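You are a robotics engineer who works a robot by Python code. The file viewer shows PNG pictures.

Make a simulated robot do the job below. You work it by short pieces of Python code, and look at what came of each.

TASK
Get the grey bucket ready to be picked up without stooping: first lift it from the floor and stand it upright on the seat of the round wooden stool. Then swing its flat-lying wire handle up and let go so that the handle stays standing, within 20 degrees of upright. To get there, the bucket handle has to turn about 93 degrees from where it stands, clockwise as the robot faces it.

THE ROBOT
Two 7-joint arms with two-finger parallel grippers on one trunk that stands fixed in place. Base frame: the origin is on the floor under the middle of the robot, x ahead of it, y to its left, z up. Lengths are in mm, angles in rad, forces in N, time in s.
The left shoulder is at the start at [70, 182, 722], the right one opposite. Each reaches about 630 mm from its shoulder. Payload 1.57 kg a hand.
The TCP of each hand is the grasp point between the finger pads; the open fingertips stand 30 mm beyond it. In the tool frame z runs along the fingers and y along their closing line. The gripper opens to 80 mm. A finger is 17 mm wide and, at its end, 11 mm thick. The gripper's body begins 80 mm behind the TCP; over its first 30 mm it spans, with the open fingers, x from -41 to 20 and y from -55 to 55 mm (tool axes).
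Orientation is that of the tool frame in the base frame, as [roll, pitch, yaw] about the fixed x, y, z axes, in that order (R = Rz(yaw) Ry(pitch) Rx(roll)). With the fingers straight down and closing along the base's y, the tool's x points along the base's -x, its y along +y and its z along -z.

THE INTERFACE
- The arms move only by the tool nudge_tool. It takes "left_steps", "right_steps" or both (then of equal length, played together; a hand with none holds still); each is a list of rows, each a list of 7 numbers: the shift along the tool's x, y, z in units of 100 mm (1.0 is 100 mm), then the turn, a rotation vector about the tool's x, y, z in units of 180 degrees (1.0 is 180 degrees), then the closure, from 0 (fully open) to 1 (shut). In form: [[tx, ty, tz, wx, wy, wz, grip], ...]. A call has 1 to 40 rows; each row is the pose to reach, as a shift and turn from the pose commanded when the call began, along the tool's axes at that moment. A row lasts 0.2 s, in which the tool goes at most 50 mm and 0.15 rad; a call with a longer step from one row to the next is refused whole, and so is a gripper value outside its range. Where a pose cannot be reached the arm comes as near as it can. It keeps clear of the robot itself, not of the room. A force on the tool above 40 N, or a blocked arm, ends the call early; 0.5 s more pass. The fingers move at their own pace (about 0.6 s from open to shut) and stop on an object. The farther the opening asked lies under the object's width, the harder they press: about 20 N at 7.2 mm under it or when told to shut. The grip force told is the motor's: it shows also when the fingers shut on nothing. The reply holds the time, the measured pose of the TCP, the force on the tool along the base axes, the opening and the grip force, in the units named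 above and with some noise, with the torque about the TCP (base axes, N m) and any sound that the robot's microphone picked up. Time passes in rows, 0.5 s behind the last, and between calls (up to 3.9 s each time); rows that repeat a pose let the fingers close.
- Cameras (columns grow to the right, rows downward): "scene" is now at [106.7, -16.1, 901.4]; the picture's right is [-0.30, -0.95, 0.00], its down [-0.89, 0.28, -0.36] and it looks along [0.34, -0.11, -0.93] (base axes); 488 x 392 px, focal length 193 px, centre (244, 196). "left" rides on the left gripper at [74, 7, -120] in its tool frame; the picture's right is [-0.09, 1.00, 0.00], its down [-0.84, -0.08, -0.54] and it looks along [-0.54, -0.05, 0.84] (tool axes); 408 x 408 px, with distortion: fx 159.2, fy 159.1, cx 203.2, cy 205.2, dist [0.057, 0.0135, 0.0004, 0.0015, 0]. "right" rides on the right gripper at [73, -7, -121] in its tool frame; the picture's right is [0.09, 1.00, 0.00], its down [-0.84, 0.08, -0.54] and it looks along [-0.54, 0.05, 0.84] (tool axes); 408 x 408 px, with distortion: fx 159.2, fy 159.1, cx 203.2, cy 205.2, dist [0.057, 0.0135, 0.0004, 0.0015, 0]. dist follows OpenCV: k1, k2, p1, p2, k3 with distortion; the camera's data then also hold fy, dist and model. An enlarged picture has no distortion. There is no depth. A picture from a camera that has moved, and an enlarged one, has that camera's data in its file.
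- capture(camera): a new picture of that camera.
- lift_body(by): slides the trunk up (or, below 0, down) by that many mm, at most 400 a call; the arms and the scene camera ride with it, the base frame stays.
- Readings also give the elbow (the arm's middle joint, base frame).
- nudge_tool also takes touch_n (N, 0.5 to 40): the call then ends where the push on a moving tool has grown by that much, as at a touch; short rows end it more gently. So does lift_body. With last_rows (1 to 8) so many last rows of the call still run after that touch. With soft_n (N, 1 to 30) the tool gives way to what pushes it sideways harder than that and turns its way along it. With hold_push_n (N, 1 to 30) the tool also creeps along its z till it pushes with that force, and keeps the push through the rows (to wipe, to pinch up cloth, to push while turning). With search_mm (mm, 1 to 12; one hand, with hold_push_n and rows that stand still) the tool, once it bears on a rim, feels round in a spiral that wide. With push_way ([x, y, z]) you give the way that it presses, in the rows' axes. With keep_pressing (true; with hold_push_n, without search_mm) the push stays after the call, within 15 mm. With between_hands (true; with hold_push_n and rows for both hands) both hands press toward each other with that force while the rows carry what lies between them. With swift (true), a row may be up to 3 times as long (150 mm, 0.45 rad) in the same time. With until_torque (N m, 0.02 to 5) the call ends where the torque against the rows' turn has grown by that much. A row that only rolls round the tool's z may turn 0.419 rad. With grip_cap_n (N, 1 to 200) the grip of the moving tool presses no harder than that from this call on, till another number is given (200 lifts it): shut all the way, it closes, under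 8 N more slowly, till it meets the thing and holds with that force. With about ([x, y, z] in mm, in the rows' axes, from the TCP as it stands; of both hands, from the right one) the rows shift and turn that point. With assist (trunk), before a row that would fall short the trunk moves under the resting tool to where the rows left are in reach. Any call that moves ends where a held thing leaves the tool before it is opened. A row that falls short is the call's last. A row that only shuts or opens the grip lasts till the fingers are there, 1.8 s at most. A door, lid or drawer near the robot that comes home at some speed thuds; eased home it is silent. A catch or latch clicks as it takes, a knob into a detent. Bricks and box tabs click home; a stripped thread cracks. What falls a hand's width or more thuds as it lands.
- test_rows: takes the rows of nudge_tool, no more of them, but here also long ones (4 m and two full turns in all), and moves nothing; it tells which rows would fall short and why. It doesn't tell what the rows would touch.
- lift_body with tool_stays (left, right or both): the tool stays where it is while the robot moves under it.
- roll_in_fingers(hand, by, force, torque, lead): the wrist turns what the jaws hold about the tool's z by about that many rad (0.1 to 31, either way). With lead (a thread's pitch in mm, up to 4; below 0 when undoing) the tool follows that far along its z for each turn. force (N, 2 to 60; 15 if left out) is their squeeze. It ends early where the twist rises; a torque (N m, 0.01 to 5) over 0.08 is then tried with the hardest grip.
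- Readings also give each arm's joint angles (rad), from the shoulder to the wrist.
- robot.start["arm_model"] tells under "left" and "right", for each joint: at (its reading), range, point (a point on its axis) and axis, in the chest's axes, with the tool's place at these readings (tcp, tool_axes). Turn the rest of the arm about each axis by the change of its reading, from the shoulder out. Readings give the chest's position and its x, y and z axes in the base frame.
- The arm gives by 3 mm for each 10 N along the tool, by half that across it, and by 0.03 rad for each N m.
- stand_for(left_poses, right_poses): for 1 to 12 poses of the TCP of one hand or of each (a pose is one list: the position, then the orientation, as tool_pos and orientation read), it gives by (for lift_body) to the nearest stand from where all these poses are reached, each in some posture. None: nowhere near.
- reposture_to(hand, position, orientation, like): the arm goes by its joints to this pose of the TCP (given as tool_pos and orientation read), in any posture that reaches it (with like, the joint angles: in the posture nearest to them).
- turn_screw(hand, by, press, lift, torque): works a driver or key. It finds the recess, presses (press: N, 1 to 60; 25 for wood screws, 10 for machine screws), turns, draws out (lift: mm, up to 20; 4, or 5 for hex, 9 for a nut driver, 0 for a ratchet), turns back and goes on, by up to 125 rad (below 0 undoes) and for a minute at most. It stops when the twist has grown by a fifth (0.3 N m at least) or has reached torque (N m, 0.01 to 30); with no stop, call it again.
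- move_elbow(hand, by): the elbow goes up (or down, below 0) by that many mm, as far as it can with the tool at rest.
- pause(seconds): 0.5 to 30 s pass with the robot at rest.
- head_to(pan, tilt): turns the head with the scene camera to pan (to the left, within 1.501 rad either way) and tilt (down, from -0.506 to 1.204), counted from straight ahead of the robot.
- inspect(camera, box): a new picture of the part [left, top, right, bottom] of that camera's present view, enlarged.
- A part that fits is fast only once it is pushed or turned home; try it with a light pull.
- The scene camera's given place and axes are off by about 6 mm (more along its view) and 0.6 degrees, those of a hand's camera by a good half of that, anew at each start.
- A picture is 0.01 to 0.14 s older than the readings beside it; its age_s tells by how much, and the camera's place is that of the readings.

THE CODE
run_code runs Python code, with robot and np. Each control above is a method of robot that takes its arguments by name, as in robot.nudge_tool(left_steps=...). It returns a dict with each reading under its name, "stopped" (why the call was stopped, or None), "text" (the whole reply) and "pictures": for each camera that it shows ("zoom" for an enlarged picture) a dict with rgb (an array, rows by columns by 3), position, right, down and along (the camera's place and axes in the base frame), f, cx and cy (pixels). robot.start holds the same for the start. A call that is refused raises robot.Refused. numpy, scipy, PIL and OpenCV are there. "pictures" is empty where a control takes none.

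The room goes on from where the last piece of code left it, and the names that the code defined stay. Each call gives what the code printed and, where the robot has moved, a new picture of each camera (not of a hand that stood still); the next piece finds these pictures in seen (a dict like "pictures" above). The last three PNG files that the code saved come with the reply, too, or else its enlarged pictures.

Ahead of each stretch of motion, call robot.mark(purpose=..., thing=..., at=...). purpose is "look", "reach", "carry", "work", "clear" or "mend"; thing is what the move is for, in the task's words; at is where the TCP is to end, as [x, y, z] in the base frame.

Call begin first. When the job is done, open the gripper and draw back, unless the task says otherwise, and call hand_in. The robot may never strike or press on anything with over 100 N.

Request:
begin()

```text
The code runs in /workdir/runs/start0.
t: 0.0
left_tool_pos: [235.9, 275.1, 750.5]
left_orientation: [-3.141, -0.002, 3.141]
left_force: [0.2, -0.3, -0.2]
left_wrist_torque: [0.0, -0.01, 0.01]
left_grip_width: 80.0
left_grasp_force: 0.1
left_joint angles: [0.168, 2.272, 0.457, 1.749, 2.44, -1.941, 0.463]
left_elbow: [66.7, 342.7, 872.6]
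right_tool_pos: [278.8, 22.1, 783.0]
right_orientation: [3.141, 0.0, -3.141]
right_force: [0.4, -0.3, -0.8]
right_wrist_torque: [0.0, -0.01, -0.01]
right_grip_width: 79.8
right_grasp_force: 0.0
right_joint angles: [2.487, -0.098, -1.562, 0.913, -0.738, 2.009, -1.93]
right_elbow: [200.8, -138.7, 891.9]
trunk travel left (down, up): [-359.0, 581.0]
chest position: [1.5, 1.0, 721.5]
chest axes: [[1.0, 0.0004, -0.0015], [-0.0004, 1.0, -0.0015], [0.0015, 0.0015, 1.0]]
head pan, tilt: [-0.307, 1.201]
at 0 s; pictures: scene, right, left
```

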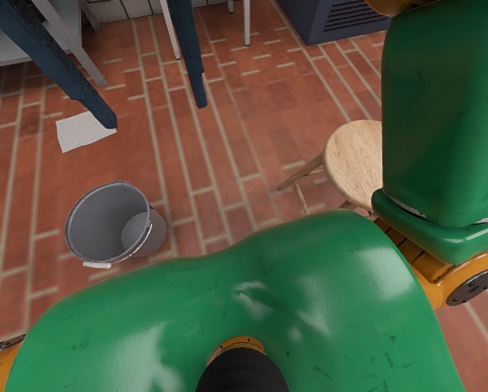

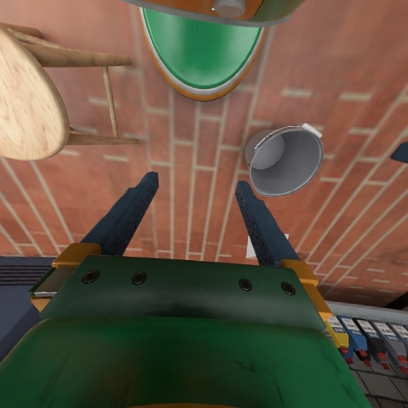

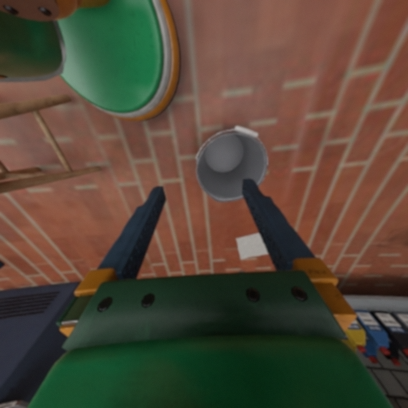

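```python
import json
print(robot.start.keys())
print(robot.start['text'])
for k,p in robot.start['pictures'].items():
    print(k,{a:(b if a!='rgb' else b.shape) for a,b in p.items()})
print(robot.start['arm_model'])
from PIL import Image
r=robot.inspect(camera='scene',box=[55,165,180,280]); z1=r['pictures']['zoom']
print({a:(b if a!='rgb' else b.shape) for a,b in z1.items()})
r=robot.inspect(camera='left',box=[185,115,280,210]); z2=r['pictures']['zoom']
r=robot.inspect(camera='right',box=[237,110,332,205]); z3=r['pictures']['zoom']
print({a:(b if a!='rgb' else b.shape) for a,b in z2.items()})
print({a:(b if a!='rgb' else b.shape) for a,b in z3.items()})
```

```text
dict_keys(['stopped', 'text', 't', 'left_tool_pos', 'left_orientation', 'left_force', 'left_wrist_torque', 'left_grip_width', 'left_grasp_force', 'left_joint angles', 'left_elbow', 'right_tool_pos', 'right_orientation', 'right_force', 'right_wrist_torque', 'right_grip_width', 'right_grasp_force', 'right_joint angles', 'right_elbow', 'trunk travel left (down, up)', 'chest position', 'chest axes', 'head pan, tilt', 'pictures', 'arm_model'])
t: 0.0
left_tool_pos: [235.9, 275.1, 750.5]
left_orientation: [-3.141, -0.002, 3.141]
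left_force: [0.2, -0.3, -0.2]
left_wrist_torque: [0.0, -0.01, 0.01]
left_grip_width: 80.0
left_grasp_force: 0.1
left_joint angles: [0.168, 2.272, 0.457, 1.749, 2.44, -1.941, 0.463]
left_elbow: [66.7, 342.7, 872.6]
right_tool_pos: [278.8, 22.1, 783.0]
right_orientation: [3.141, 0.0, -3.141]
right_force: [0.4, -0.3, -0.8]
right_wrist_torque: [0.0, -0.01, -0.01]
right_grip_width: 79.8
right_grasp_force: 0.0
right_joint angles: [2.487, -0.098, -1.562, 0.913, -0.738, 2.009, -1.93]
right_elbow: [200.8, -138.7, 891.9]
trunk travel left (down, up): [-359.0, 581.0]
chest position: [1.5, 1.0, 721.5]
chest axes: [[1.0, 0.0004, -0.0015], [-0.0004, 1.0, -0.0015], [0.0015, 0.0015, 1.0]]
head pan, tilt: [-0.307, 1.201]
scene {'position': array([106.7, -16.1, 901.4]), 'right': array([-0.3021, -0.9533,  0.0019]), 'down': array([-0.889 ,  0.2811, -0.3614]), 'along': array([ 0.344 , -0.1109, -0.9324]), 'f': 192.8, 'cx': 244.0, 'cy': 196.0, 'age_s': 0.047, 'rgb': (392, 488, 3)}
right {'position': array([204.6,  15. , 903.6]), 'right': array([-9.200e-02,  9.957e-01, -1.000e-04]), 'down': array([0.8372, 0.0774, 0.5413]), 'along': array([ 0.539 ,  0.0497, -0.8408]), 'f': 159.2, 'cx': 203.2, 'cy': 205.2, 'fy': 159.1, 'dist': array([0.057 , 0.0135, 0.0004, 0.0015, 0.    ]), 'model': 'radial', 'age_s': 0.029, 'rgb': (408, 408, 3)}
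left {'position': array([162.1, 283.7, 872.4]), 'right': array([ 9.120e-02,  9.958e-01, -8.000e-04]), 'down': array([ 0.838 , -0.0763,  0.5403]), 'along': array([ 0.538 , -0.05  , -0.8415]), 'f': 159.2, 'cx': 203.2, 'cy': 205.2, 'fy': 159.1, 'dist': array([0.057 , 0.0135, 0.0004, 0.0015, 0.    ]), 'model': 'radial', 'age_s': 0.026, 'rgb': (408, 408, 3)}
{'left': {'at': [0.16808, 2.27277, 0.4571, 1.74934, 2.43945, -1.94063, 0.46269], 'range': [[-1.15192, 2.96706], [-0.40143, 2.56563], [-2.56563, 2.56563], [0.03491, 2.51327], [-2.86234, 2.86234], [-2.00713, 2.00713], [-3.00197, 3.00197]], 'point': [[68.9, 128.7, 0.1], [68.9, 180.9, 0.2], [61.8, 230.9, 42.0], [63.6, 341.1, 150.3], [118.3, 329.9, 189.6], [232.6, 272.8, 239.3], [232.7, 272.9, 184.3]], 'axis': [[0.0, -1.0, -0.0015], [0.9856, -0.0003, 0.1689], [0.109, -0.7626, -0.6376], [0.5507, 0.5804, -0.5999], [-0.8338, 0.4166, -0.3623], [-0.4461, -0.895, -0.0027], [-0.002, -0.002, 1.0]], 'slides': [False, False, False, False, False, False, False], 'tcp': [233.0, 273.2, 29.3], 'tool_axes': [[-1.0, -0.0003, -0.002], [-0.0003, 1.0, 0.002], [0.002, 0.002, -1.0]]}, 'right': {'at': [2.48762, -0.09791, -1.56207, 0.91316, -0.73845, 2.0094, -1.92946], 'range': [[-1.15192, 2.96706], [-0.40143, 2.56563], [-2.56563, 2.56563], [0.03491, 2.51327], [-2.86234, 2.86234], [-2.00713, 2.00713], [-3.00197, 3.00197]], 'point': [[68.9, -130.9, -0.3], [68.9, -183.1, -0.4], [108.5, -176.8, 51.5], [199.4, -139.8, 170.8], [231.4, -97.1, 213.4], [274.9, 19.0, 272.0], [275.0, 19.2, 217.0]], 'axis': [[0.0, -1.0, -0.0015], [0.7946, 0.0009, -0.6071], [0.6042, 0.0965, 0.791], [-0.7941, -0.0096, 0.6077], [0.3169, 0.8467, 0.4275], [-0.9364, 0.351, -0.0012], [0.0022, 0.0026, -1.0]], 'slides': [False, False, False, False, False, False, False], 'tcp': [275.3, 19.6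, 62.0], 'tool_axes': [[-1.0, -0.0001, -0.0022], [-0.0001, 1.0, 0.0026], [0.0022, 0.0026, -1.0]]}}
{'position': array([106.7, -16.1, 901.4]), 'right': array([-0.3021, -0.9533,  0.0019]), 'down': array([-0.889 ,  0.2811, -0.3614]), 'along': array([ 0.344 , -0.1109, -0.9324]), 'f': 657.2, 'cx': 675.2, 'cy': 105.7, 'age_s': 0.047, 'rgb': (392, 488, 3)}
{'position': array([162.1, 283.7, 872.4]), 'right': array([ 9.120e-02,  9.958e-01, -8.000e-04]), 'down': array([ 0.838 , -0.0763,  0.5403]), 'along': array([ 0.538 , -0.05  , -0.8415]), 'f': 692.7, 'cx': 78.9, 'cy': 386.1, 'age_s': 0.026, 'rgb': (408, 408, 3)}
{'position': array([204.6,  15. , 903.6]), 'right': array([-9.200e-02,  9.957e-01, -1.000e-04]), 'down': array([0.8372, 0.0774, 0.5413]), 'along': array([ 0.539 ,  0.0497, -0.8408]), 'f': 700.1, 'cx': -140.0, 'cy': 408.9, 'age_s': 0.029, 'rgb': (408, 408, 3)}
at 0 s; pictures: 002_zoom.png, 003_zoom.png, 004_zoom.png
```

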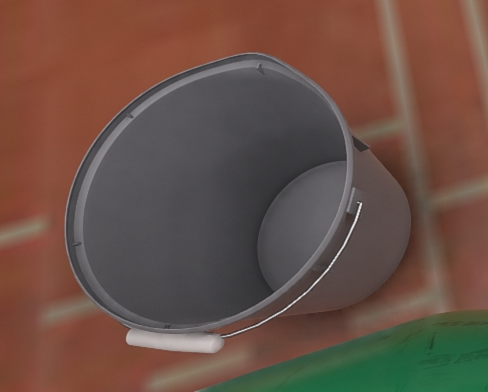

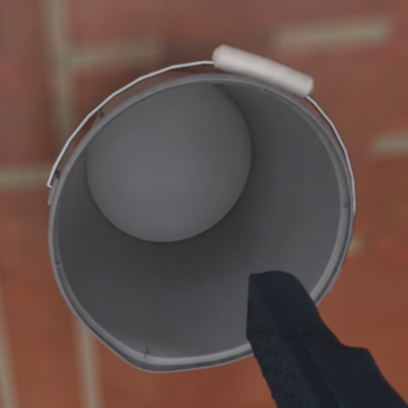

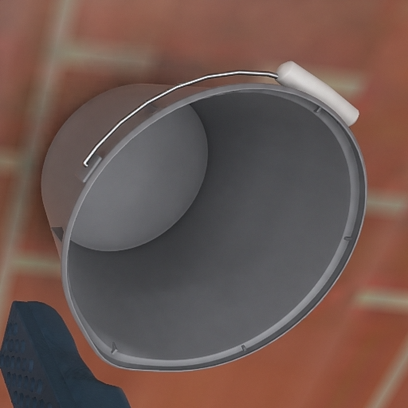

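```python
import cv2
from scipy.spatial.transform import Rotation as Rot
from scipy.optimize import least_squares
def ray(p,u,v):
    if 'dist' in p and p.get('dist') is not None:
        K=np.array([[p['f'],0,p['cx']],[0,p.get('fy',p['f']),p['cy']],[0,0,1]])
        x,y=cv2.undistortPoints(np.array([[[u,v]]],float),K,np.array(p['dist']))[0,0]
    else:
        x=(u-p['cx'])/p['f']; y=(v-p['cy'])/p['f']
    d=p['right']*x+p['down']*y+p['along']
    return np.array(p['position'],float),d/np.linalg.norm(d)
def proj(p,P):
    P=np.atleast_2d(np.array(P,float))-p['position']
    X=np.stack([P@p['right'],P@p['down'],P@p['along']],1)
    x=X[:,0]/X[:,2]; y=X[:,1]/X[:,2]
    if 'dist' in p and p.get('dist') is not None:
        k1,k2,p1,p2,k3=p['dist']; r2=x*x+y*y; g=1+k1*r2+k2*r2*r2+k3*r2**3
        x,y=x*g+2*p1*x*y+p2*(r2+2*x*x), y*g+p1*(r2+2*y*y)+2*p2*x*y
    return np.stack([p['cx']+p['f']*x,p['cy']+p.get('fy',p['f'])*y],1)
def tri(obs):
    A=np.zeros((3,3));b=np.zeros(3);rs=[]
    for p,u,v in obs:
        o,d=ray(p,u,v);M=np.eye(3)-np.outer(d,d);A+=M;b+=M@o;rs.append((o,d))
    X=np.linalg.solve(A,b)
    return X.round(1),[round(np.linalg.norm(np.cross(X-o,d)),1) for o,d in rs]
def onz(p,u,v,z):
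    o,d=ray(p,u,v);return o+d*(z-o[2])/d[2]
S0=robot.start['pictures']
print('pivot',tri([(z1,360,203),(z2,49,184),(z3,86,163)]))
print('grip end A',tri([(z1,222,343),(z2,216,57),(z3,281,71)]))
print('grip end B',tri([(z1,128,337),(z2,311,87),(z3,355,119)]))
print('spout',tri([(z1,262,54),(z2,146,371),(z3,107,363)]))
print('spout rib',tri([(z1,260,67),(z2,147,351),(z3,114,347)]))
r=robot.inspect(camera='scene',box=[265,105,400,225]); z4=r['pictures']['zoom']
r=robot.inspect(camera='right',box=[0,10,160,170]); z5=r['pictures']['zoom']
r=robot.inspect(camera='left',box=[0,0,210,210]); z6=r['pictures']['zoom']
```

```text
pivot (array([343.4, 238.6, 245.1]), [np.float64(3.1), np.float64(0.9), np.float64(3.9)])
grip end A (array([253.5, 390.9, 229.6]), [np.float64(2.0), np.float64(1.0), np.float64(1.9)])
grip end B (array([284.3, 471. , 235.7]), [np.float64(2.7), np.float64(0.3), np.float64(2.9)])
spout (array([546.7, 318.4, 244.4]), [np.float64(4.3), np.float64(3.8), np.float64(5.2)])
spout rib (array([526.2, 320.1, 245.7]), [np.float64(4.7), np.float64(1.0), np.float64(5.4)])
at 0 s; pictures: 005_zoom.png, 006_zoom.png, 007_zoom.png
```

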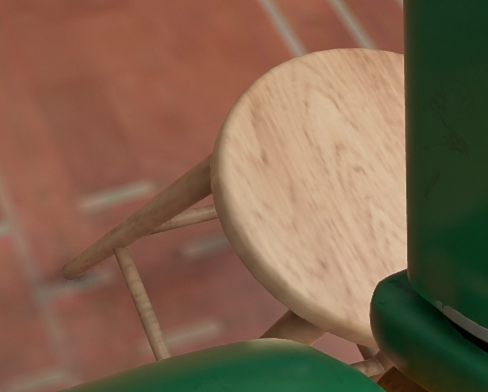

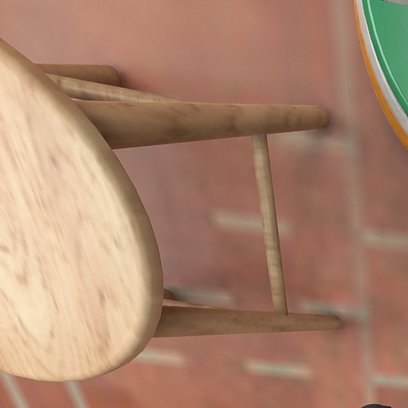

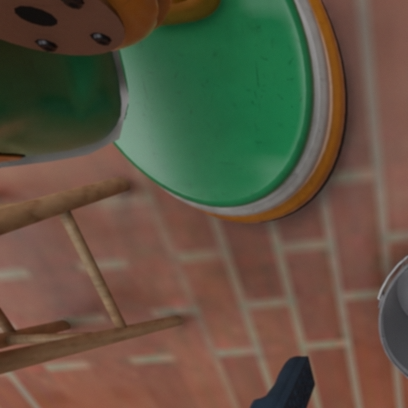

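```python
def fitcirc(obs,x0,fixz=None):
    def res(x):
        out=[]
        z=x[2] if fixz is None else fixz
        for p,pts in obs:
            for u,v in pts:
                P=onz(p,u,v,z); out.append(np.hypot(P[0]-x[0],P[1]-x[1])-x[3])
        return np.array(out)
    s=least_squares(res,x0);return s.x.round(1),np.abs(s.fun).mean().round(2),np.abs(s.fun).max().round(2)
rim1=[(66,238),(72,190),(95,143),(128,104),(170,76),(352,150),(352,185),(336,233),(300,280),(250,315),(175,333),(120,320),(82,286)]
rim2=[(49,235),(58,183),(95,126),(150,90),(200,76),(300,105),(335,150),(350,205),(340,265),(60,290)]
rim3=[(61,263),(72,212),(110,150),(165,107),(230,86),(300,95),(355,143),(366,190),(353,255),(310,313),(250,353),(190,370)]
print('rim',fitcirc([(z1,rim1),(z2,rim2),(z3,rim3)],[400,370,250,130]))
bot1=[(258,247),(268,208),(300,174),(335,162),(270,285)]
bot2=[(87,165),(100,210),(135,236),(170,241),(215,224),(245,185),(251,150),(238,108)]
bot3=[(208,150),(200,118),(195,195),(160,233),(110,251),(80,246)]
print('bot',fitcirc([(z1,bot1),(z2,bot2),(z3,bot3)],[400,370,10,100]))
st1=[(211,175),(220,128),(250,85),(290,60),(340,48),(400,53),(220,225),(250,275),(290,310),(340,338)]
st2=[(163,285),(155,240),(130,180),(100,132),(60,88),(20,52),(155,330),(125,365),(80,380),(30,379)]
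print('stool',fitcirc([(z4,st1),(z5,st2)],[250,-400,450,150]))
print('foot1',tri([(z4,68,273),(z5,340,323),(z6,181,319)]))
print('foot2',tri([(z5,327,118),(z6,130,184)]))
print('rung',tri([(z4,121,249),(z5,281,314),(z6,121,326)]))
print(onz(z5,120,76,0),onz(z5,168,295,0))
```

```text
rim (array([402.2, 370.7, 259.4, 139.2]), np.float64(2.41), np.float64(5.05))
bot (array([402. , 371.4,   5.3, 100.5]), np.float64(2.37), np.float64(6.82))
stool (array([ 247.6, -412.9,  481.3,  135. ]), np.float64(2.66), np.float64(6.39))
foot1 (array([ 415.4, -298.6,   20.5]), [np.float64(2.6), np.float64(4.5), np.float64(2.0)])
foot2 (array([ 114.3, -289.7,    3.5]), [np.float64(3.9), np.float64(3.9)])
rung (array([ 372.3, -328.1,  176.7]), [np.float64(4.2), np.float64(6.0), np.float64(1.9)])
[  89.46920247 -594.48311831    0.        ] [ 395.79361553 -622.92580792    0.        ]
at 0 s; pictures: none, as the robot has not moved
```

```python
r=robot.inspect(camera='scene',box=[115,175,175,235]); z7=r['pictures']['zoom']
r=robot.inspect(camera='scene',box=[60,215,125,275]); z8=r['pictures']['zoom']
r=robot.inspect(camera='right',box=[240,120,290,170]); z9=r['pictures']['zoom']
```

```text
at 0 s; pictures: 008_zoom.png, 009_zoom.png, 010_zoom.png
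```

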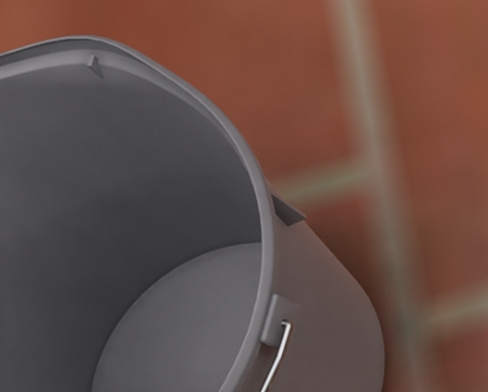

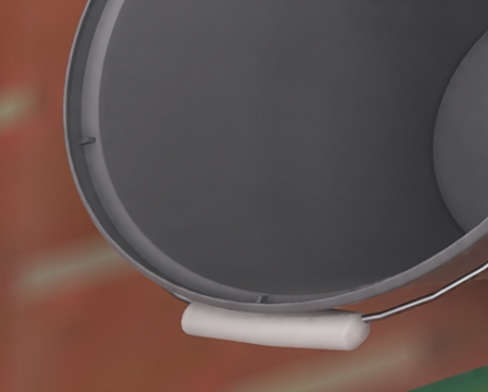

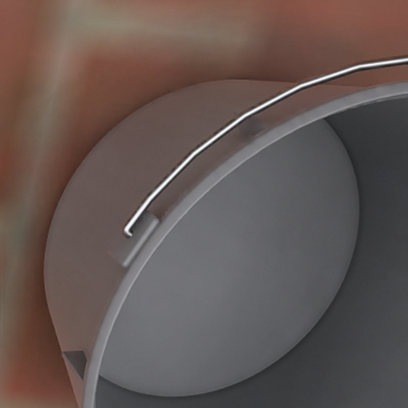

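```python
C0=np.array([402.2,370.7])
def pol(P,C=C0): 
    return round(float(np.hypot(*(P[:2]-C))),1), round(float(np.degrees(np.arctan2(P[1]-C[1],P[0]-C[0]))%360),1), round(float(P[2]),1)
for n,o in dict(pivot=[(z7,288,323),(z9,127,232),(z2,49,184)],ribtip=[(z7,305,216),(z9,62,353)],lugA=[(z7,297,305),(z9,123,266)],lugB=[(z7,262,341),(z9,157,221)]).items():
    X,e=tri(o);print(n,X,e,pol(X))
AM=robot.start['arm_model']
def fk(h,q,full=False):
    m=AM[h];R=np.eye(3);t=np.zeros(3);pts=[]
    for i in range(7):
        a=np.array(m['axis'][i]);a=a/np.linalg.norm(a);p=np.array(m['point'][i])
        pts.append(R@p+t)
        Ri=Rot.from_rotvec(a*(q[i]-m['at'][i])).as_matrix()
        t=R@(p-Ri@p)+t;R=R@Ri
    P=R@np.array(m['tcp'])+t;T=R@np.array(m['tool_axes']).T
    return (P,T,pts) if full else (P,T)
def ik(h,P,T,cz,q0,w=0.5):
    m=AM[h];lo,hi=np.array(m['range']).T
    Pc=np.array(P)-np.array([1.5,1,cz]);q0=np.clip(q0,lo+.021,hi-.021)
    def f(q):
        p,t=fk(h,q);return np.r_[p-Pc,300*Rot.from_matrix(T.T@t).as_rotvec(),w*(q-q0)]
    s=least_squares(f,q0,bounds=(lo+.02,hi-.02));return s.x,np.linalg.norm(s.fun[:6])
def e(a): a=np.radians(a);return np.array([np.cos(a),np.sin(a),0])
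Z=np.array([0,0,1.])
def rimT(psi,lean):
    b=np.radians(lean);z=-Z*np.cos(b)-e(psi)*np.sin(b);y=-e(psi)*np.cos(b)+Z*np.sin(b)
    return np.stack([np.cross(y,z),y,z],1)
def rpy(T): return Rot.from_matrix(T).as_euler('xyz').round(4).tolist()
def pose6(P,T): return [float(v) for v in P]+rpy(T)
qL=np.array(robot.start['left_joint angles']);qR=np.array(robot.start['right_joint angles'])
PL=np.r_[C0,213]+127*e(261);TL=rimT(261,12)
print(PL,TL.round(2))
for cz in (720,670,620,570,520,470):
    q,er=ik('left',PL,TL,cz,qL);print(cz,q.round(2),round(er,1),fk('left',q,True)[2][3].round())
print(robot.stand_for(left_poses=[pose6(PL,TL)])['text'])
print('right at bucket',robot.stand_for(right_poses=[pose6(PL,TL)])['text'])
ST=np.array([253,-445.])
print('left at stool',robot.stand_for(left_poses=[pose6(np.r_[ST,680]+127*e(100),rimT(100,14))])['text'])
for psi in (215,225,235,245):
    print(psi,robot.stand_for(right_poses=[pose6(np.r_[ST,680]+127*e(psi),rimT(psi,12))])['text'])
```

```text
pivot [344.3 238.6 243.2] [np.float64(3.2), np.float64(3.7), np.float64(0.6)] (144.2, 246.3, 243.2)
ribtip [405.3 222.9 238.4] [np.float64(3.9), np.float64(3.9)] (147.8, 271.2, 238.4)
lugA [369.4 251.7 201.1] [np.float64(0.5), np.float64(0.5)] (123.4, 254.6, 201.1)
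lugB [330.3 240.9 272.2] [np.float64(3.4), np.float64(3.4)] (148.4, 241.0, 272.2)
[382.33282294 245.26358074 213.        ] [[-0.99  0.15  0.03]
 [ 0.16  0.97  0.21]
 [ 0.    0.21 -0.98]]
720 [ 0.73  0.14 -1.05  0.21  0.73 -0.83  0.1 ] 6.5 [ 224.  192. -155.]
670 [-1.13  2.55  0.15  1.88  1.4  -0.42  1.04] 139.9 [244. 301.  58.]
620 [-1.13  2.55  0.22  1.85  1.49 -0.51  0.96] 97.1 [244. 299.  59.]
570 [-1.13  2.55  0.32  1.81  1.59 -0.64  0.87] 57.3 [245. 298.  60.]
520 [-1.13  2.55  0.46  1.75  1.68 -0.81  0.79] 22.0 [246. 295.  62.]
470 [-1.08  2.55  0.56  1.71  1.78 -0.99  0.71] 0.0 [243. 294.  73.]
by: -200.0
right at bucket by: None
left at stool by: None
215 by: 200.0
225 by: 100.0
235 by: None
245 by: None
at 0 s; pictures: scene
```

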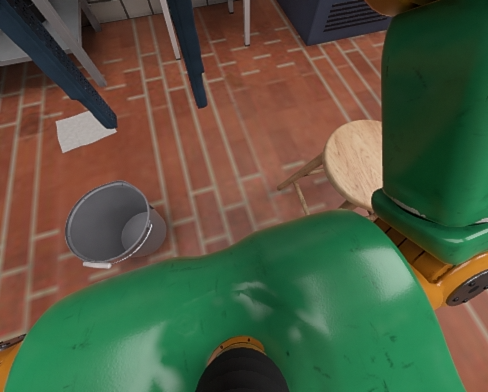

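```python
rng=np.random.default_rng(0)
def margin(h,q):
    lo,hi=np.array(AM[h]['range']).T;return np.minimum(q-lo,hi-q)
def allik(h,P,T,cz,n=24):
    lo,hi=np.array(AM[h]['range']).T;out=[]
    for i in range(n):
        q,er=ik(h,P,T,cz,lo+(hi-lo)*rng.random(7),w=0.05)
        if er<1: out.append(q)
    out.sort(key=lambda q:-margin(h,q).min());return out
def show(h,P,T,cz,k=5,n=24):
    s=allik(h,P,T,cz,n);print(h,np.round(P),cz,len(s))
    for q in s[:k]: print('   ',q.round(2),margin(h,q).min().round(2),fk(h,q,True)[2][3].round())
import time;t0=time.time()
for cz in (600,520,450): show('left',PL,TL,cz)
H=np.array([380,-40.])
for cz,z in ((520,330),(450,330),(520,450)):
    show('left',np.r_[H,z]+127*e(135),rimT(135,12),cz)
    show('right',np.r_[H,z]+127*e(250),rimT(250,12),cz)
print(time.time()-t0)
```

```text
left [382. 245. 213.] 600 11
    [ 0.76  0.65 -1.12  1.35  0.8  -1.45  0.49] 0.56 [ 205.  298. -127.]
    [ 0.75  0.65 -1.08  1.35  0.78 -1.46  0.48] 0.54 [ 203.  297. -129.]
    [ 1.33  0.64 -2.09  1.35 -1.83  1.03 -2.4 ] 0.48 [248. 296. -54.]
    [ 0.63  0.58 -0.87  1.35  0.65 -1.54  0.39] 0.46 [ 194.  287. -145.]
    [ 0.95  0.7  -1.43  1.35 -2.17  1.33 -2.55] 0.45 [ 218.  305. -103.]
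left [382. 245. 213.] 520 7
    [ 1.48  0.81 -1.9   1.62  1.32 -1.31  0.74] 0.66 [234. 324. -22.]
    [ 1.28  0.83 -1.62  1.62  1.2  -1.45  0.69] 0.56 [225. 328. -47.]
    [ 0.91  0.77 -1.08  1.62 -2.2   1.7  -2.59] 0.31 [210. 320. -95.]
    [ 1.75  0.68 -2.34  1.62 -1.62  1.06 -2.36] 0.23 [248. 306.  18.]
    [ 1.75  0.68 -2.34  1.62  1.53 -1.06  0.78] 0.23 [248. 306.  18.]
left [382. 245. 213.] 450 7
    [ 1.89  0.8  -2.17  1.73  1.58 -1.32  0.72] 0.4 [230. 324.  41.]
    [-1.    2.55  0.55  1.73  1.84 -1.02  0.68] 0.02 [237. 294.  86.]
    [-1.    2.55  0.55  1.73 -1.31  1.02 -2.46] 0.02 [237. 294.  86.]
    [ 2.12  0.62 -2.55  1.73 -1.34  1.06 -2.45] 0.02 [236. 298.  81.]
    [ 0.97  0.76 -0.86  1.73  0.99 -1.99  0.53] 0.02 [217. 319. -84.]
left [290.  50. 330.] 520 10
    [ 2.19  0.45 -2.11  2.29  1.68 -0.91 -0.64] 0.22 [243. 258. 110.]
    [ 2.17  0.46 -2.09  2.29  1.67 -0.93 -0.64] 0.22 [244. 260. 107.]
    [ 1.87  0.56 -1.79  2.29 -1.59  1.24  2.51] 0.22 [258. 279.  54.]
    [ 1.39  0.55 -1.31  2.29  1.4  -1.67 -0.67] 0.22 [264. 278. -29.]
    [ 1.67  0.58 -1.59  2.29 -1.65  1.42  2.51] 0.22 [263. 282.  19.]
right [ 337. -159.  330.] 520 12
    [ 1.96  1.02 -1.97  2.08  1.77 -1.22  1.34] 0.44 [ 194. -358.   42.]
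    [ 1.8   1.04 -1.77  2.08 -1.43  1.31 -1.78] 0.44 [ 195. -361.   24.]
    [ 1.69  1.05 -1.64  2.08 -1.46  1.37 -1.78] 0.44 [ 196. -362.   13.]
    [-0.88  2.24  0.78  2.08 -1.23  1.   -1.87] 0.27 [ 193. -345.   82.]
    [-1.01  2.17  0.96  2.08 -1.31  1.11 -1.83] 0.14 [ 193. -353.   62.]
left [290.  50. 330.] 450 5
    [ 2.53  0.44 -2.14  2.2  -0.98  0.93  2.18] 0.31 [196. 257. 163.]
    [ 2.18  0.57 -1.77  2.2  -1.22  1.25  2.36] 0.31 [232. 279. 109.]
    [ 1.9   0.58 -1.47  2.2   1.8  -1.49 -0.71] 0.31 [253. 281.  66.]
    [ 1.48  0.46 -1.04  2.2  -1.51  1.89  2.49] 0.12 [274. 260.  -6.]
    [ 1.4   0.41 -0.95  2.2   1.59 -1.99 -0.64] 0.02 [276. 251. -21.]
right [ 337. -159.  330.] 450 10
    [ 2.06  1.   -1.78  1.99  1.95 -1.46  1.33] 0.52 [ 191. -355.   60.]
    [ 2.32  0.95 -2.11  1.99 -1.08  1.31 -1.89] 0.46 [ 181. -349.   89.]
    [ 1.6   0.98 -1.2   1.99 -1.35  1.72 -1.74] 0.29 [ 207. -353.   12.]
    [-0.57  2.33  0.69  1.99  2.23 -1.12  1.12] 0.23 [ 170. -331.  126.]
    [ 1.45  0.94 -1.    1.99 -1.41  1.82 -1.71] 0.18 [ 214. -348.   -7.]
left [290.  50. 450.] 520 8
    [ 2.19  0.57 -1.57  2.07 -1.09  1.46  2.31] 0.44 [229. 279. 114.]
    [ 2.22  0.57 -1.6   2.07  2.07 -1.43 -0.85] 0.44 [226. 279. 118.]
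    [ 2.17  0.57 -1.55  2.07  2.04 -1.47 -0.83] 0.44 [230. 279. 112.]
    [ 2.11  0.56 -1.48  2.07  2.01 -1.52 -0.8 ] 0.44 [236. 279. 104.]
    [ 2.07  0.56 -1.43  2.07  1.99 -1.56 -0.79] 0.44 [240. 278.  97.]
right [ 337. -159.  450.] 520 9
    [ 2.37  0.91 -1.97  1.87  2.16 -1.49  1.24] 0.52 [ 179. -343.  101.]
    [ 2.21  0.94 -1.76  1.87 -1.06  1.58 -1.85] 0.43 [ 189. -347.   83.]
    [-0.83  2.22  1.25  1.87  2.13 -1.52  1.26] 0.32 [ 183. -345.   94.]
    [-0.69  2.25  1.06  1.87  2.21 -1.44  1.2 ] 0.31 [ 174. -340.  111.]
    [ 1.97  0.95 -1.45  1.87  1.99 -1.71  1.36] 0.29 [ 202. -347.   59.]
21.68178105354309
at 0 s; pictures: none, as the robot has not moved
```

```python
Ppre=PL-110*TL[:,2]+[0,0,200]
qpre,er=ik('left',Ppre,TL,721.5,np.array([1.9,0.8,-1.9,1.7,1.8,-1.4,0.7]));print(Ppre,qpre.round(2),er)
for s in np.linspace(0,1,11):
    P,T,pts=fk('left',qL+(qpre-qL)*s,True);print((P+[1.5,1,721.5]).round(),T[:,2].round(2),pts[3].round())
state=dict(robot.start)
def cur(h): return np.array(state[h+'_tool_pos'],float),Rot.from_euler('xyz',state[h+'_orientation']).as_matrix()
def row(P0,T0,P,T,g): return [*(T0.T@(np.array(P)-P0)/100).tolist(),*(Rot.from_matrix(T0.T@T).as_rotvec()/np.pi).tolist(),float(g)]
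P0,T0=cur('left')
print(robot.test_rows(left_steps=[row(P0,T0,Ppre,TL,0),row(P0,T0,PL+[0,0,200],TL,0)])['text'])
```

```text
[378.75512199 222.67486593 520.59623608] [ 1.91  0.78 -2.02  1.77  1.62 -1.48  0.78] 0.00038417871950526515
[234. 274. 751.] [ 0.  0. -1.] [ 64. 341. 150.]
[239. 305. 726.] [ 0.05 -0.12 -0.99] [ 50. 364. 119.]
[247. 323. 693.] [ 0.08 -0.24 -0.97] [ 46. 382.  85.]
[260. 325. 655.] [ 0.08 -0.33 -0.94] [ 54. 394.  52.]
[277. 312. 618.] [ 0.05 -0.4  -0.92] [ 73. 399.  23.]
[296. 288. 585.] [ 0.   -0.43 -0.9 ] [ 99. 398.   1.]
[314. 259. 560.] [-0.05 -0.4  -0.91] [130. 392. -10.]
[329. 233. 540.] [-0.09 -0.32 -0.94] [162. 379. -10.]
[343. 215. 525.] [-0.1  -0.19 -0.98] [192. 363.   1.]
[359. 211. 518.] [-0.06 -0.01 -1.  ] [216. 343.  21.]
[379. 223. 521.] [ 0.03  0.21 -0.98] [232. 320.  48.]
left hand would fall short: row 2 (row 2: joint 1, 2 at its end (1 is at the shoulder); short by 32.0 mm and 0.0 rad; another posture of the arm reaches the last pose; with assist the robot looks for a place from which the rows are in reach)
at 0 s; pictures: scene
```

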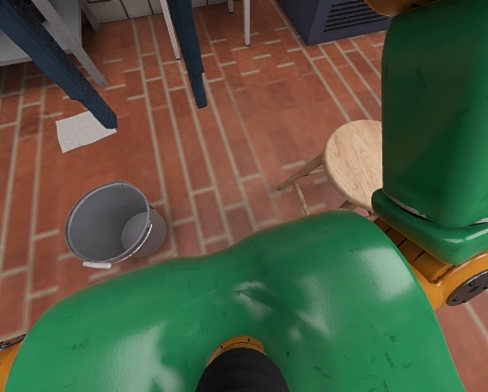

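```python
def upd(r,pr=True):
    for k,v in r.items():
        if k!='pictures': state[k]=v
    if pr: print(r['text'])
    return r
robot.mark(purpose='reach',thing='grey bucket',at=PL.round().tolist())
r=upd(robot.reposture_to(hand='left',position=Ppre.round(1).tolist(),orientation=rpy(TL),like=qpre.round(3).tolist()))
A_left=robot.capture(camera='left')['pictures']['left']
if not r['stopped']:
    r=upd(robot.lift_body(by=-200))
```

```text
t: 4.1
left_tool_pos: [378.8, 222.9, 520.5]
left_orientation: [2.936, -0.001, 2.988]
left_force: [-0.5, 0.0, -0.1]
left_wrist_torque: [0.02, -0.02, -0.01]
left_grip_width: 80.0
left_grasp_force: 0.0
left_joint angles: [1.868, 0.798, -1.948, 1.773, 1.59, -1.518, 0.785]
left_elbow: [232.1, 323.8, 760.8]
right_tool_pos: [279.1, 22.1, 783.1]
right_orientation: [-3.141, -0.002, -3.141]
right_force: [-0.4, 0.0, 1.0]
right_wrist_torque: [-0.04, 0.01, 0.01]
right_grip_width: 79.8
right_grasp_force: 0.0
right_joint angles: [2.491, -0.099, -1.567, 0.911, -0.733, 2.009, -1.93]
right_elbow: [200.1, -138.7, 893.3]
trunk travel left (down, up): [-359.0, 581.0]
chest position: [2.1, 1.4, 722.2]
chest axes: [[1.0, 0.0, -0.0025], [0.0, 1.0, -0.0012], [0.0025, 0.0012, 1.0]]
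head pan, tilt: [-0.307, 1.201]
t: 7.1
left_tool_pos: [378.8, 222.6, 320.8]
left_orientation: [2.936, -0.001, 2.988]
left_force: [0.2, -0.2, 0.4]
left_wrist_torque: [-0.02, -0.01, -0.01]
left_grip_width: 80.0
left_grasp_force: 0.1
left_joint angles: [1.869, 0.794, -1.95, 1.77, 1.593, -1.518, 0.784]
left_elbow: [233.0, 321.1, 563.1]
right_tool_pos: [277.4, 21.3, 584.5]
right_orientation: [-3.141, -0.002, -3.141]
right_force: [0.3, -0.4, 0.7]
right_wrist_torque: [0.02, -0.01, 0.02]
right_grip_width: 79.8
right_grasp_force: 0.0
right_joint angles: [2.492, -0.101, -1.566, 0.908, -0.733, 2.012, -1.932]
right_elbow: [201.8, -137.9, 693.2]
trunk travel left (down, up): [-159.0, 781.0]
chest position: [0.5, -0.1, 521.7]
chest axes: [[1.0, 0.0, -0.0024], [0.0, 1.0, -0.0012], [0.0024, 0.0012, 1.0]]
head pan, tilt: [-0.307, 1.201]
at 7 s; pictures: scene, right, left
```

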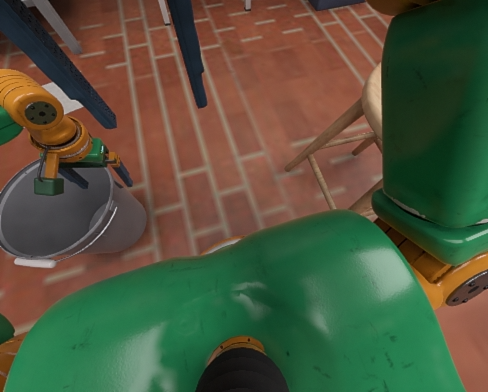

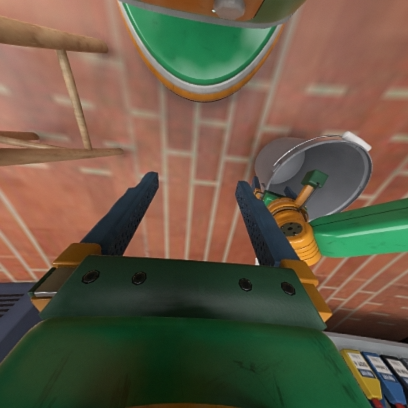

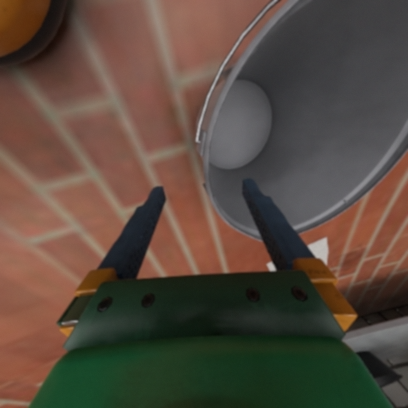

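```python
B=dict(seen)
zb1=robot.inspect(camera='left',box=[150,100,270,220])['pictures']['zoom']
zb2=robot.inspect(camera='scene',box=[0,150,160,280])['pictures']['zoom']
def circ(C,z,r,n=72): return np.array([np.r_[C[:2],z]+r*e(a) for a in np.arange(n)*360/n])
def draw(p,sets,name,s=2,crop=None):
    im=cv2.resize(np.ascontiguousarray(p['rgb']),None,fx=s,fy=s,interpolation=cv2.INTER_CUBIC)
    cols=[(255,0,0),(0,255,0),(0,128,255),(255,255,0),(255,0,255)]
    for i,P in enumerate(sets):
        for u,v in proj(p,P):
            if abs(u)<5000 and abs(v)<5000: cv2.circle(im,(int(round(u*s)),int(round(v*s))),2,cols[i%5],-1)
    if crop: im=im[crop[1]*s:crop[3]*s,crop[0]*s:crop[2]*s]
    Image.fromarray(im).save(name)
marks=[circ(C0,258,139),[[344.3,238.6,243.2],[405.3,222.9,238.4]],[PL-TL[:,2]*d for d in (0,46)]]
draw(zb1,marks,'a.png');draw(zb2,marks,'b.png');draw(A_left,marks,'c.png',s=4,crop=(140,60,340,260))
```

```text
at 7 s; pictures: a.png, b.png, c.png
```

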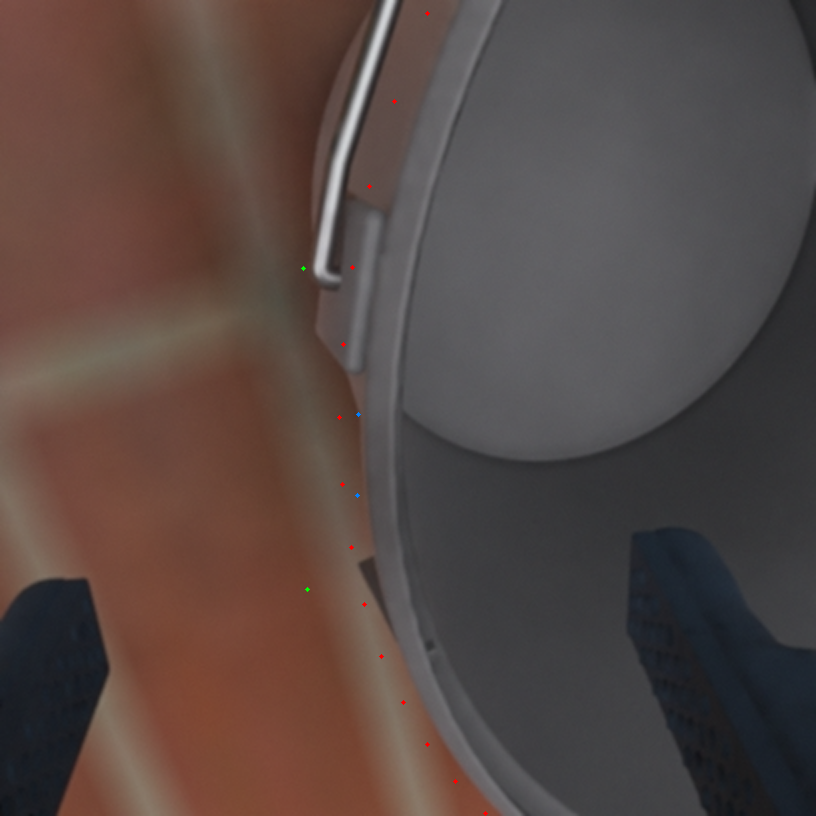

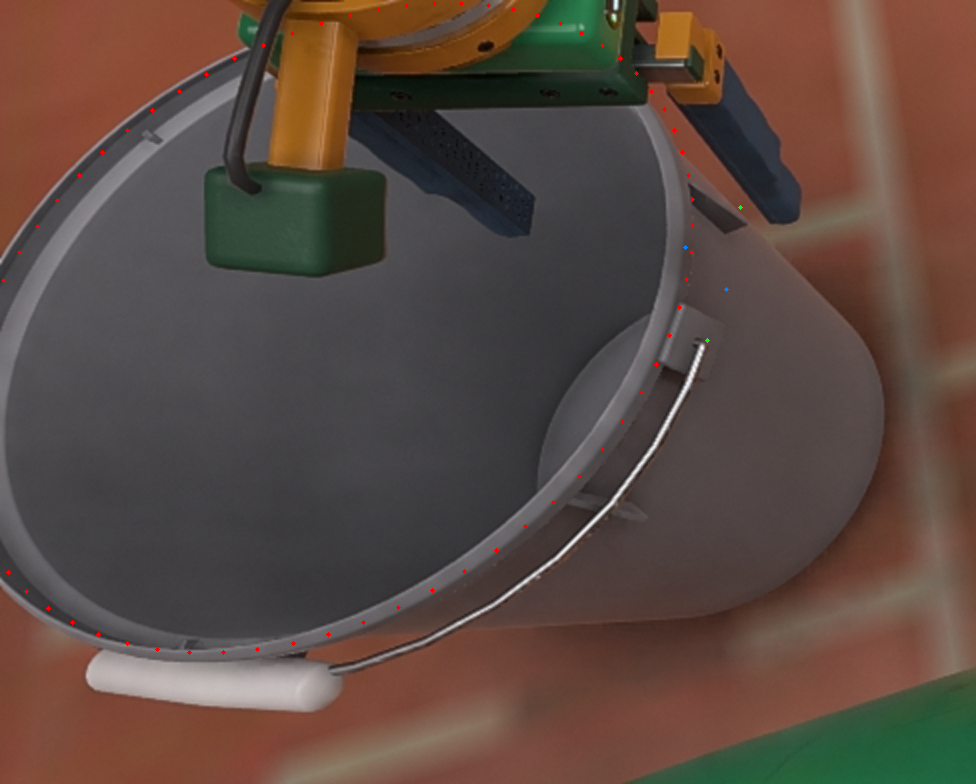

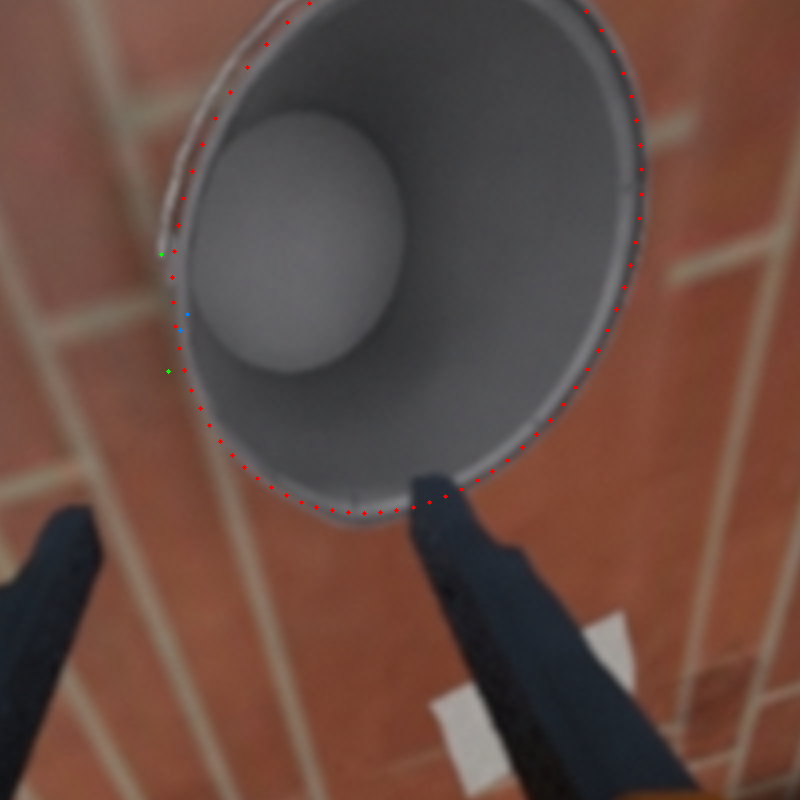

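```python
h=lambda u,v:(u/2,v/2)
rb1=[h(460,0),h(422,100),h(392,200),h(372,320),h(365,420),h(370,510),h(387,600),h(425,695),h(497,812)]
rb2=[h(660,130),h(685,200),h(680,290),h(650,370),h(595,455),h(520,535),h(430,598),h(330,642),h(200,661),h(100,644),h(20,597),h(0,255),h(70,170),h(150,100),h(240,50)]
ra=[(140+u/4,60+v/4) for u,v in [(649,160),(640,260),(600,370),(540,452),(630,70),(180,340),(200,410),(245,470)]]
print(fitcirc([(zb1,rb1),(zb2,rb2),(A_left,ra),(z2,rim2)],[400,370,250,130]))
print(fitcirc([(zb1,rb1),(A_left,ra),(z2,rim2)],[400,370,250,130]))
print(fitcirc([(zb2,rb2),(z1,rim1)],[400,370,250,130]))
for n,o in dict(pivot=[(zb1,*h(322,275)),(zb2,*h(702,344))],pivot2=[(zb1,*h(322,275)),(z2,49,184),(z9,127,232)],ribtip=[(zb1,*h(358,564)),(zb2,*h(748,223))],lugA=[(zb1,*h(352,371)),(zb2,*h(684,304))],lugAb=[(zb1,*h(316,330)),(zb2,*h(724,323))],lugB=[(zb1,*h(372,208)),(zb2,*h(663,364))]).items():
    X,er=tri(o);print(n,X,er,pol(X,np.array([402,373])))
Pn,Tn=cur('left')
print(proj(zb1,[Pn+Tn@np.array([x,y,30]) for x in (8.5,0) for y in (-40,40)])*2)
```

```text
(array([404.1, 374.4, 258.1, 140.5]), np.float64(1.91), np.float64(8.77))
(array([401.7, 370.5, 269.6, 137.2]), np.float64(1.62), np.float64(6.55))
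(array([401.7, 374.1, 258.8, 140.2]), np.float64(1.12), np.float64(2.79))
pivot [346.5 242.6 238.9] [np.float64(1.0), np.float64(1.0)] (141.7, 246.9, 238.9)
pivot2 [347.3 239.9 232.7] [np.float64(3.2), np.float64(1.4), np.float64(2.1)] (143.9, 247.7, 232.7)
ribtip [418.9 237.5 204.4] [np.float64(1.3), np.float64(1.3)] (136.5, 277.1, 204.4)
lugA [360.7 242.  250.4] [np.float64(1.1), np.float64(1.1)] (137.4, 252.5, 250.4)
lugAb [358.8 239.9 227.1] [np.float64(0.4), np.float64(0.4)] (139.9, 252.0, 227.1)
lugB [336.6 251.9 250.1] [np.float64(0.9), np.float64(0.9)] (137.6, 241.6, 250.1)
[[ 84.34988471 551.46707054]
 [619.75701449 504.05582892]
 [ 97.08278461 601.70379469]
 [617.90227407 556.81126542]]
at 7 s; pictures: none, as the robot has not moved
```

```python
from scipy.spatial.transform import Slerp
CB=np.array([402,373.])
def ease(n): 
    s=np.arange(1,n+1)/n;return s*s*(3-2*s)
def lin(P0,T0,P1,T1,n):
    sl=Slerp([0,1],Rot.from_matrix([T0,T1]));return [(P0+(np.array(P1)-P0)*s,sl(s).as_matrix()) for s in ease(n)]
def rows(h,path,g,base=None):
    P0,T0=base if base is not None else cur(h)
    gs=g if hasattr(g,'__len__') else [g]*len(path)
    return [row(P0,T0,P,T,gg) for (P,T),gg in zip(path,gs)]
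PL=np.r_[CB,217]+125.3*e(264.5);TL=rimT(264.5,11)
P0,T0=cur('left')
path=lin(P0,T0,PL,TL,7)
rw=rows('left',path,[0,0.05,0.15,0.25,0.35,0.45,0.5])
print(robot.test_rows(left_steps=rw)['text'])
robot.mark(purpose='reach',thing='grey bucket',at=PL.round().tolist())
r=upd(robot.nudge_tool(left_steps=rw))
```

```text
every row is in reach
t: 9.5
left_tool_pos: [391.8, 249.7, 217.2]
left_orientation: [2.942, 0.003, 3.039]
left_force: [-0.1, -0.1, 0.0]
left_wrist_torque: [0.03, -0.04, -0.02]
left_grip_width: 40.0
left_grasp_force: 0.1
left_joint angles: [1.569, 0.771, -2.016, 1.553, 1.41, -1.251, 0.742]
left_elbow: [237.9, 319.6, 513.0]
right_tool_pos: [277.6, 21.4, 584.0]
right_orientation: [-3.141, -0.002, -3.141]
right_force: [0.2, 0.6, 0.2]
right_wrist_torque: [-0.02, 0.05, 0.01]
right_grip_width: 79.8
right_grasp_force: 0.0
right_joint angles: [2.491, -0.099, -1.566, 0.911, -0.733, 2.011, -1.93]
right_elbow: [201.8, -137.9, 693.2]
left joints allow a turn about the tool's z of: [3.665, -2.269]
trunk travel left (down, up): [-159.0, 781.0]
chest position: [0.5, 0.0, 521.7]
chest axes: [[1.0, 0.0, -0.0025], [0.0, 1.0, -0.0013], [0.0025, 0.0013, 1.0]]
head pan, tilt: [-0.307, 1.201]
at 9 s; pictures: scene, left
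```

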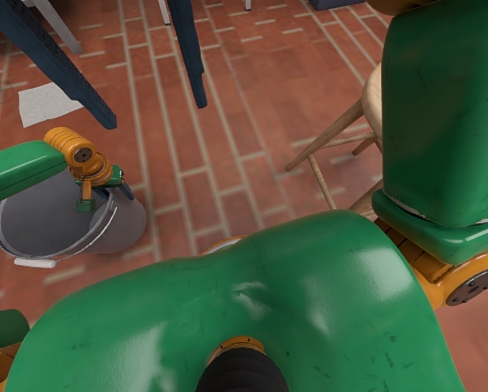

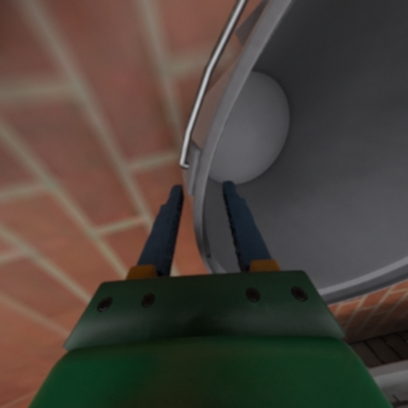

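```python
G0=seen['left']
r=upd(robot.nudge_tool(left_steps=[[0,0,0,0,0,0,1]]))
zz=robot.inspect(camera='left',box=[130,130,280,280])
zz=robot.inspect(camera='scene',box=[0,150,160,280])
```

```text
t: 10.8
left_tool_pos: [391.8, 249.5, 216.7]
left_orientation: [2.958, 0.002, 3.04]
left_force: [-0.9, 0.4, 0.0]
left_mean force: [0.11, -0.09, -0.18]
left_wrist_torque: [-0.57, -0.02, 0.05]
left_grip_width: 15.1
left_grasp_force: 20.8
left_joint angles: [1.566, 0.784, -2.011, 1.553, 1.421, -1.241, 0.728]
left_elbow: [237.4, 322.3, 512.7]
right_tool_pos: [277.8, 21.5, 584.0]
right_orientation: [-3.141, -0.002, -3.141]
right_force: [-0.9, 0.5, 0.3]
right_mean force: [0.08, -0.16, -0.08]
right_wrist_torque: [0.03, -0.03, 0.02]
right_grip_width: 79.8
right_grasp_force: 0.1
right_joint angles: [2.492, -0.098, -1.566, 0.913, -0.733, 2.009, -1.93]
right_elbow: [201.8, -137.9, 693.2]
left joints allow a turn about the tool's z of: [3.665, -2.269]
trunk travel left (down, up): [-159.0, 781.0]
chest position: [0.8, 0.3, 521.7]
chest axes: [[1.0, 0.0, -0.0032], [0.0, 1.0, -0.0019], [0.0032, 0.0019, 1.0]]
head pan, tilt: [-0.307, 1.201]
at 11 s; pictures: scene, left, 031_zoom.png, 032_zoom.png
```

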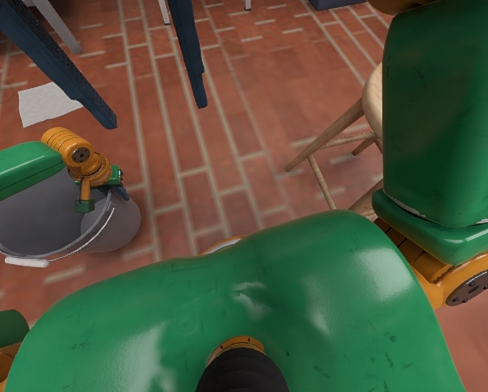

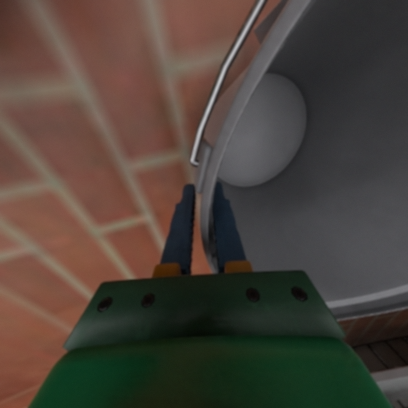

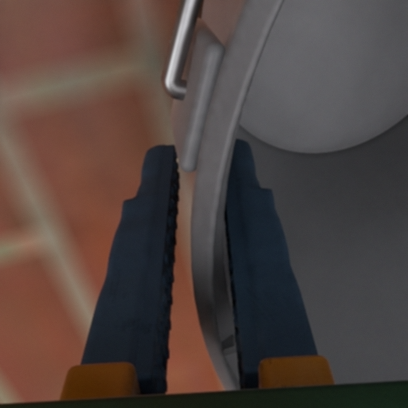

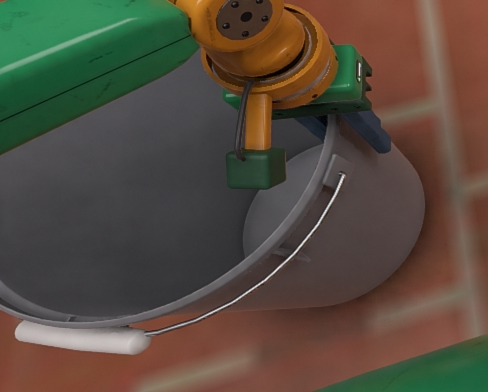

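```python
G1=seen['left']
cmdL=(np.array([391.8,249.7,217.2]),Rot.from_euler('xyz',[2.942,0.003,3.039]).as_matrix())
P1=np.array([388,243,335.]);T1=rimT(264.2,7.4)
path=lin(*cmdL,P1,T1,8)
robot.mark(purpose='carry',thing='grey bucket',at=[290,50,335])
r=upd(robot.nudge_tool(left_steps=rows('left',path,1,cmdL)))
cmdL=(P1,T1)
```

```text
t: 12.9
left_tool_pos: [385.6, 242.5, 336.5]
left_orientation: [3.033, -0.003, 3.046]
left_force: [0.4, 0.0, -3.9]
left_wrist_torque: [-0.53, -0.06, -0.02]
left_grip_width: 15.1
left_grasp_force: 20.1
left_joint angles: [1.868, 0.887, -1.881, 1.663, 1.66, -1.545, 0.648]
left_elbow: [220.2, 339.0, 559.6]
right_tool_pos: [277.0, 21.3, 583.4]
right_orientation: [-3.141, -0.002, -3.141]
right_force: [-0.2, -0.3, -0.4]
right_wrist_torque: [-0.01, 0.0, 0.04]
right_grip_width: 79.8
right_grasp_force: 0.1
right_joint angles: [2.491, -0.096, -1.566, 0.92, -0.733, 2.005, -1.927]
right_elbow: [201.7, -142.0, 692.9]
left joints allow a turn about the tool's z of: [3.665, -2.269]
trunk travel left (down, up): [-159.0, 781.0]
chest position: [0.8, 0.7, 522.4]
chest axes: [[1.0, 0.0, -0.0031], [0.0, 1.0, -0.002], [0.0031, 0.002, 1.0]]
head pan, tilt: [-0.307, 1.201]
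at 13 s; pictures: scene, left
```

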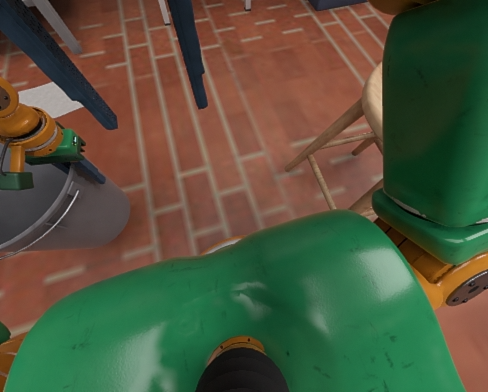

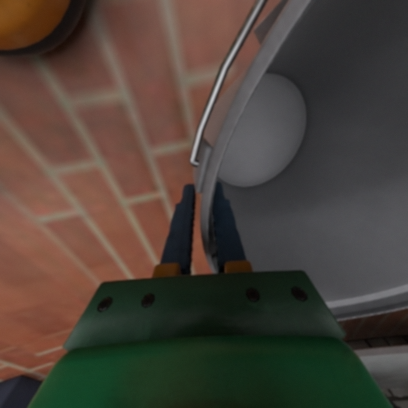

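```python
G2=seen['left']
def zero_axes(h):
    m=AM[h];R=np.eye(3);ax=[]
    for i in range(7):
        a=np.array(m['axis'][i]);a/=np.linalg.norm(a);ax.append(R@a)
        R=R@Rot.from_rotvec(-a*m['at'][i]).as_matrix()
    return np.array(ax)
for hh in ('left','right'):
    print(zero_axes(hh).round(2));P,T,pts=fk(hh,np.zeros(7),True);print(P.round(1),T.round(2),np.round(pts,1))
```

```text
[[ 0. -1. -0.]
 [ 1. -0.  0.]
 [-0. -0.  1.]
 [-0. -1. -0.]
 [-0. -0.  1.]
 [-0. -1. -0.]
 [-0. -0.  1.]]
[  70.   181.8 -629.9] [[-1.  0.  0.]
 [ 0.  1.  0.]
 [-0.  0. -1.]] [[ 6.890e+01  1.287e+02  1.000e-01]
 [ 6.890e+01  1.809e+02  2.000e-01]
 [ 6.910e+01  1.810e+02 -6.540e+01]
 [ 9.160e+01  1.812e+02 -2.182e+02]
 [ 6.940e+01  1.813e+02 -2.828e+02]
 [ 6.970e+01  1.815e+02 -4.199e+02]
 [ 6.970e+01  1.816e+02 -4.749e+02]]
[[ 0. -1. -0.]
 [-1. -0. -0.]
 [ 0.  0. -1.]
 [ 0. -1. -0.]
 [ 0.  0. -1.]
 [ 0. -1. -0.]
 [ 0.  0. -1.]]
[  69.8 -182.3 -630.4] [[-1. -0.  0.]
 [-0.  1.  0.]
 [-0.  0. -1.]] [[ 6.890e+01 -1.309e+02 -3.000e-01]
 [ 6.890e+01 -1.831e+02 -4.000e-01]
 [ 6.900e+01 -1.830e+02 -6.590e+01]
 [ 9.160e+01 -1.828e+02 -2.188e+02]
 [ 6.930e+01 -1.828e+02 -2.833e+02]
 [ 6.960e+01 -1.825e+02 -4.204e+02]
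 [ 6.960e+01 -1.825e+02 -4.754e+02]]
at 13 s; pictures: none, as the robot has not moved
```

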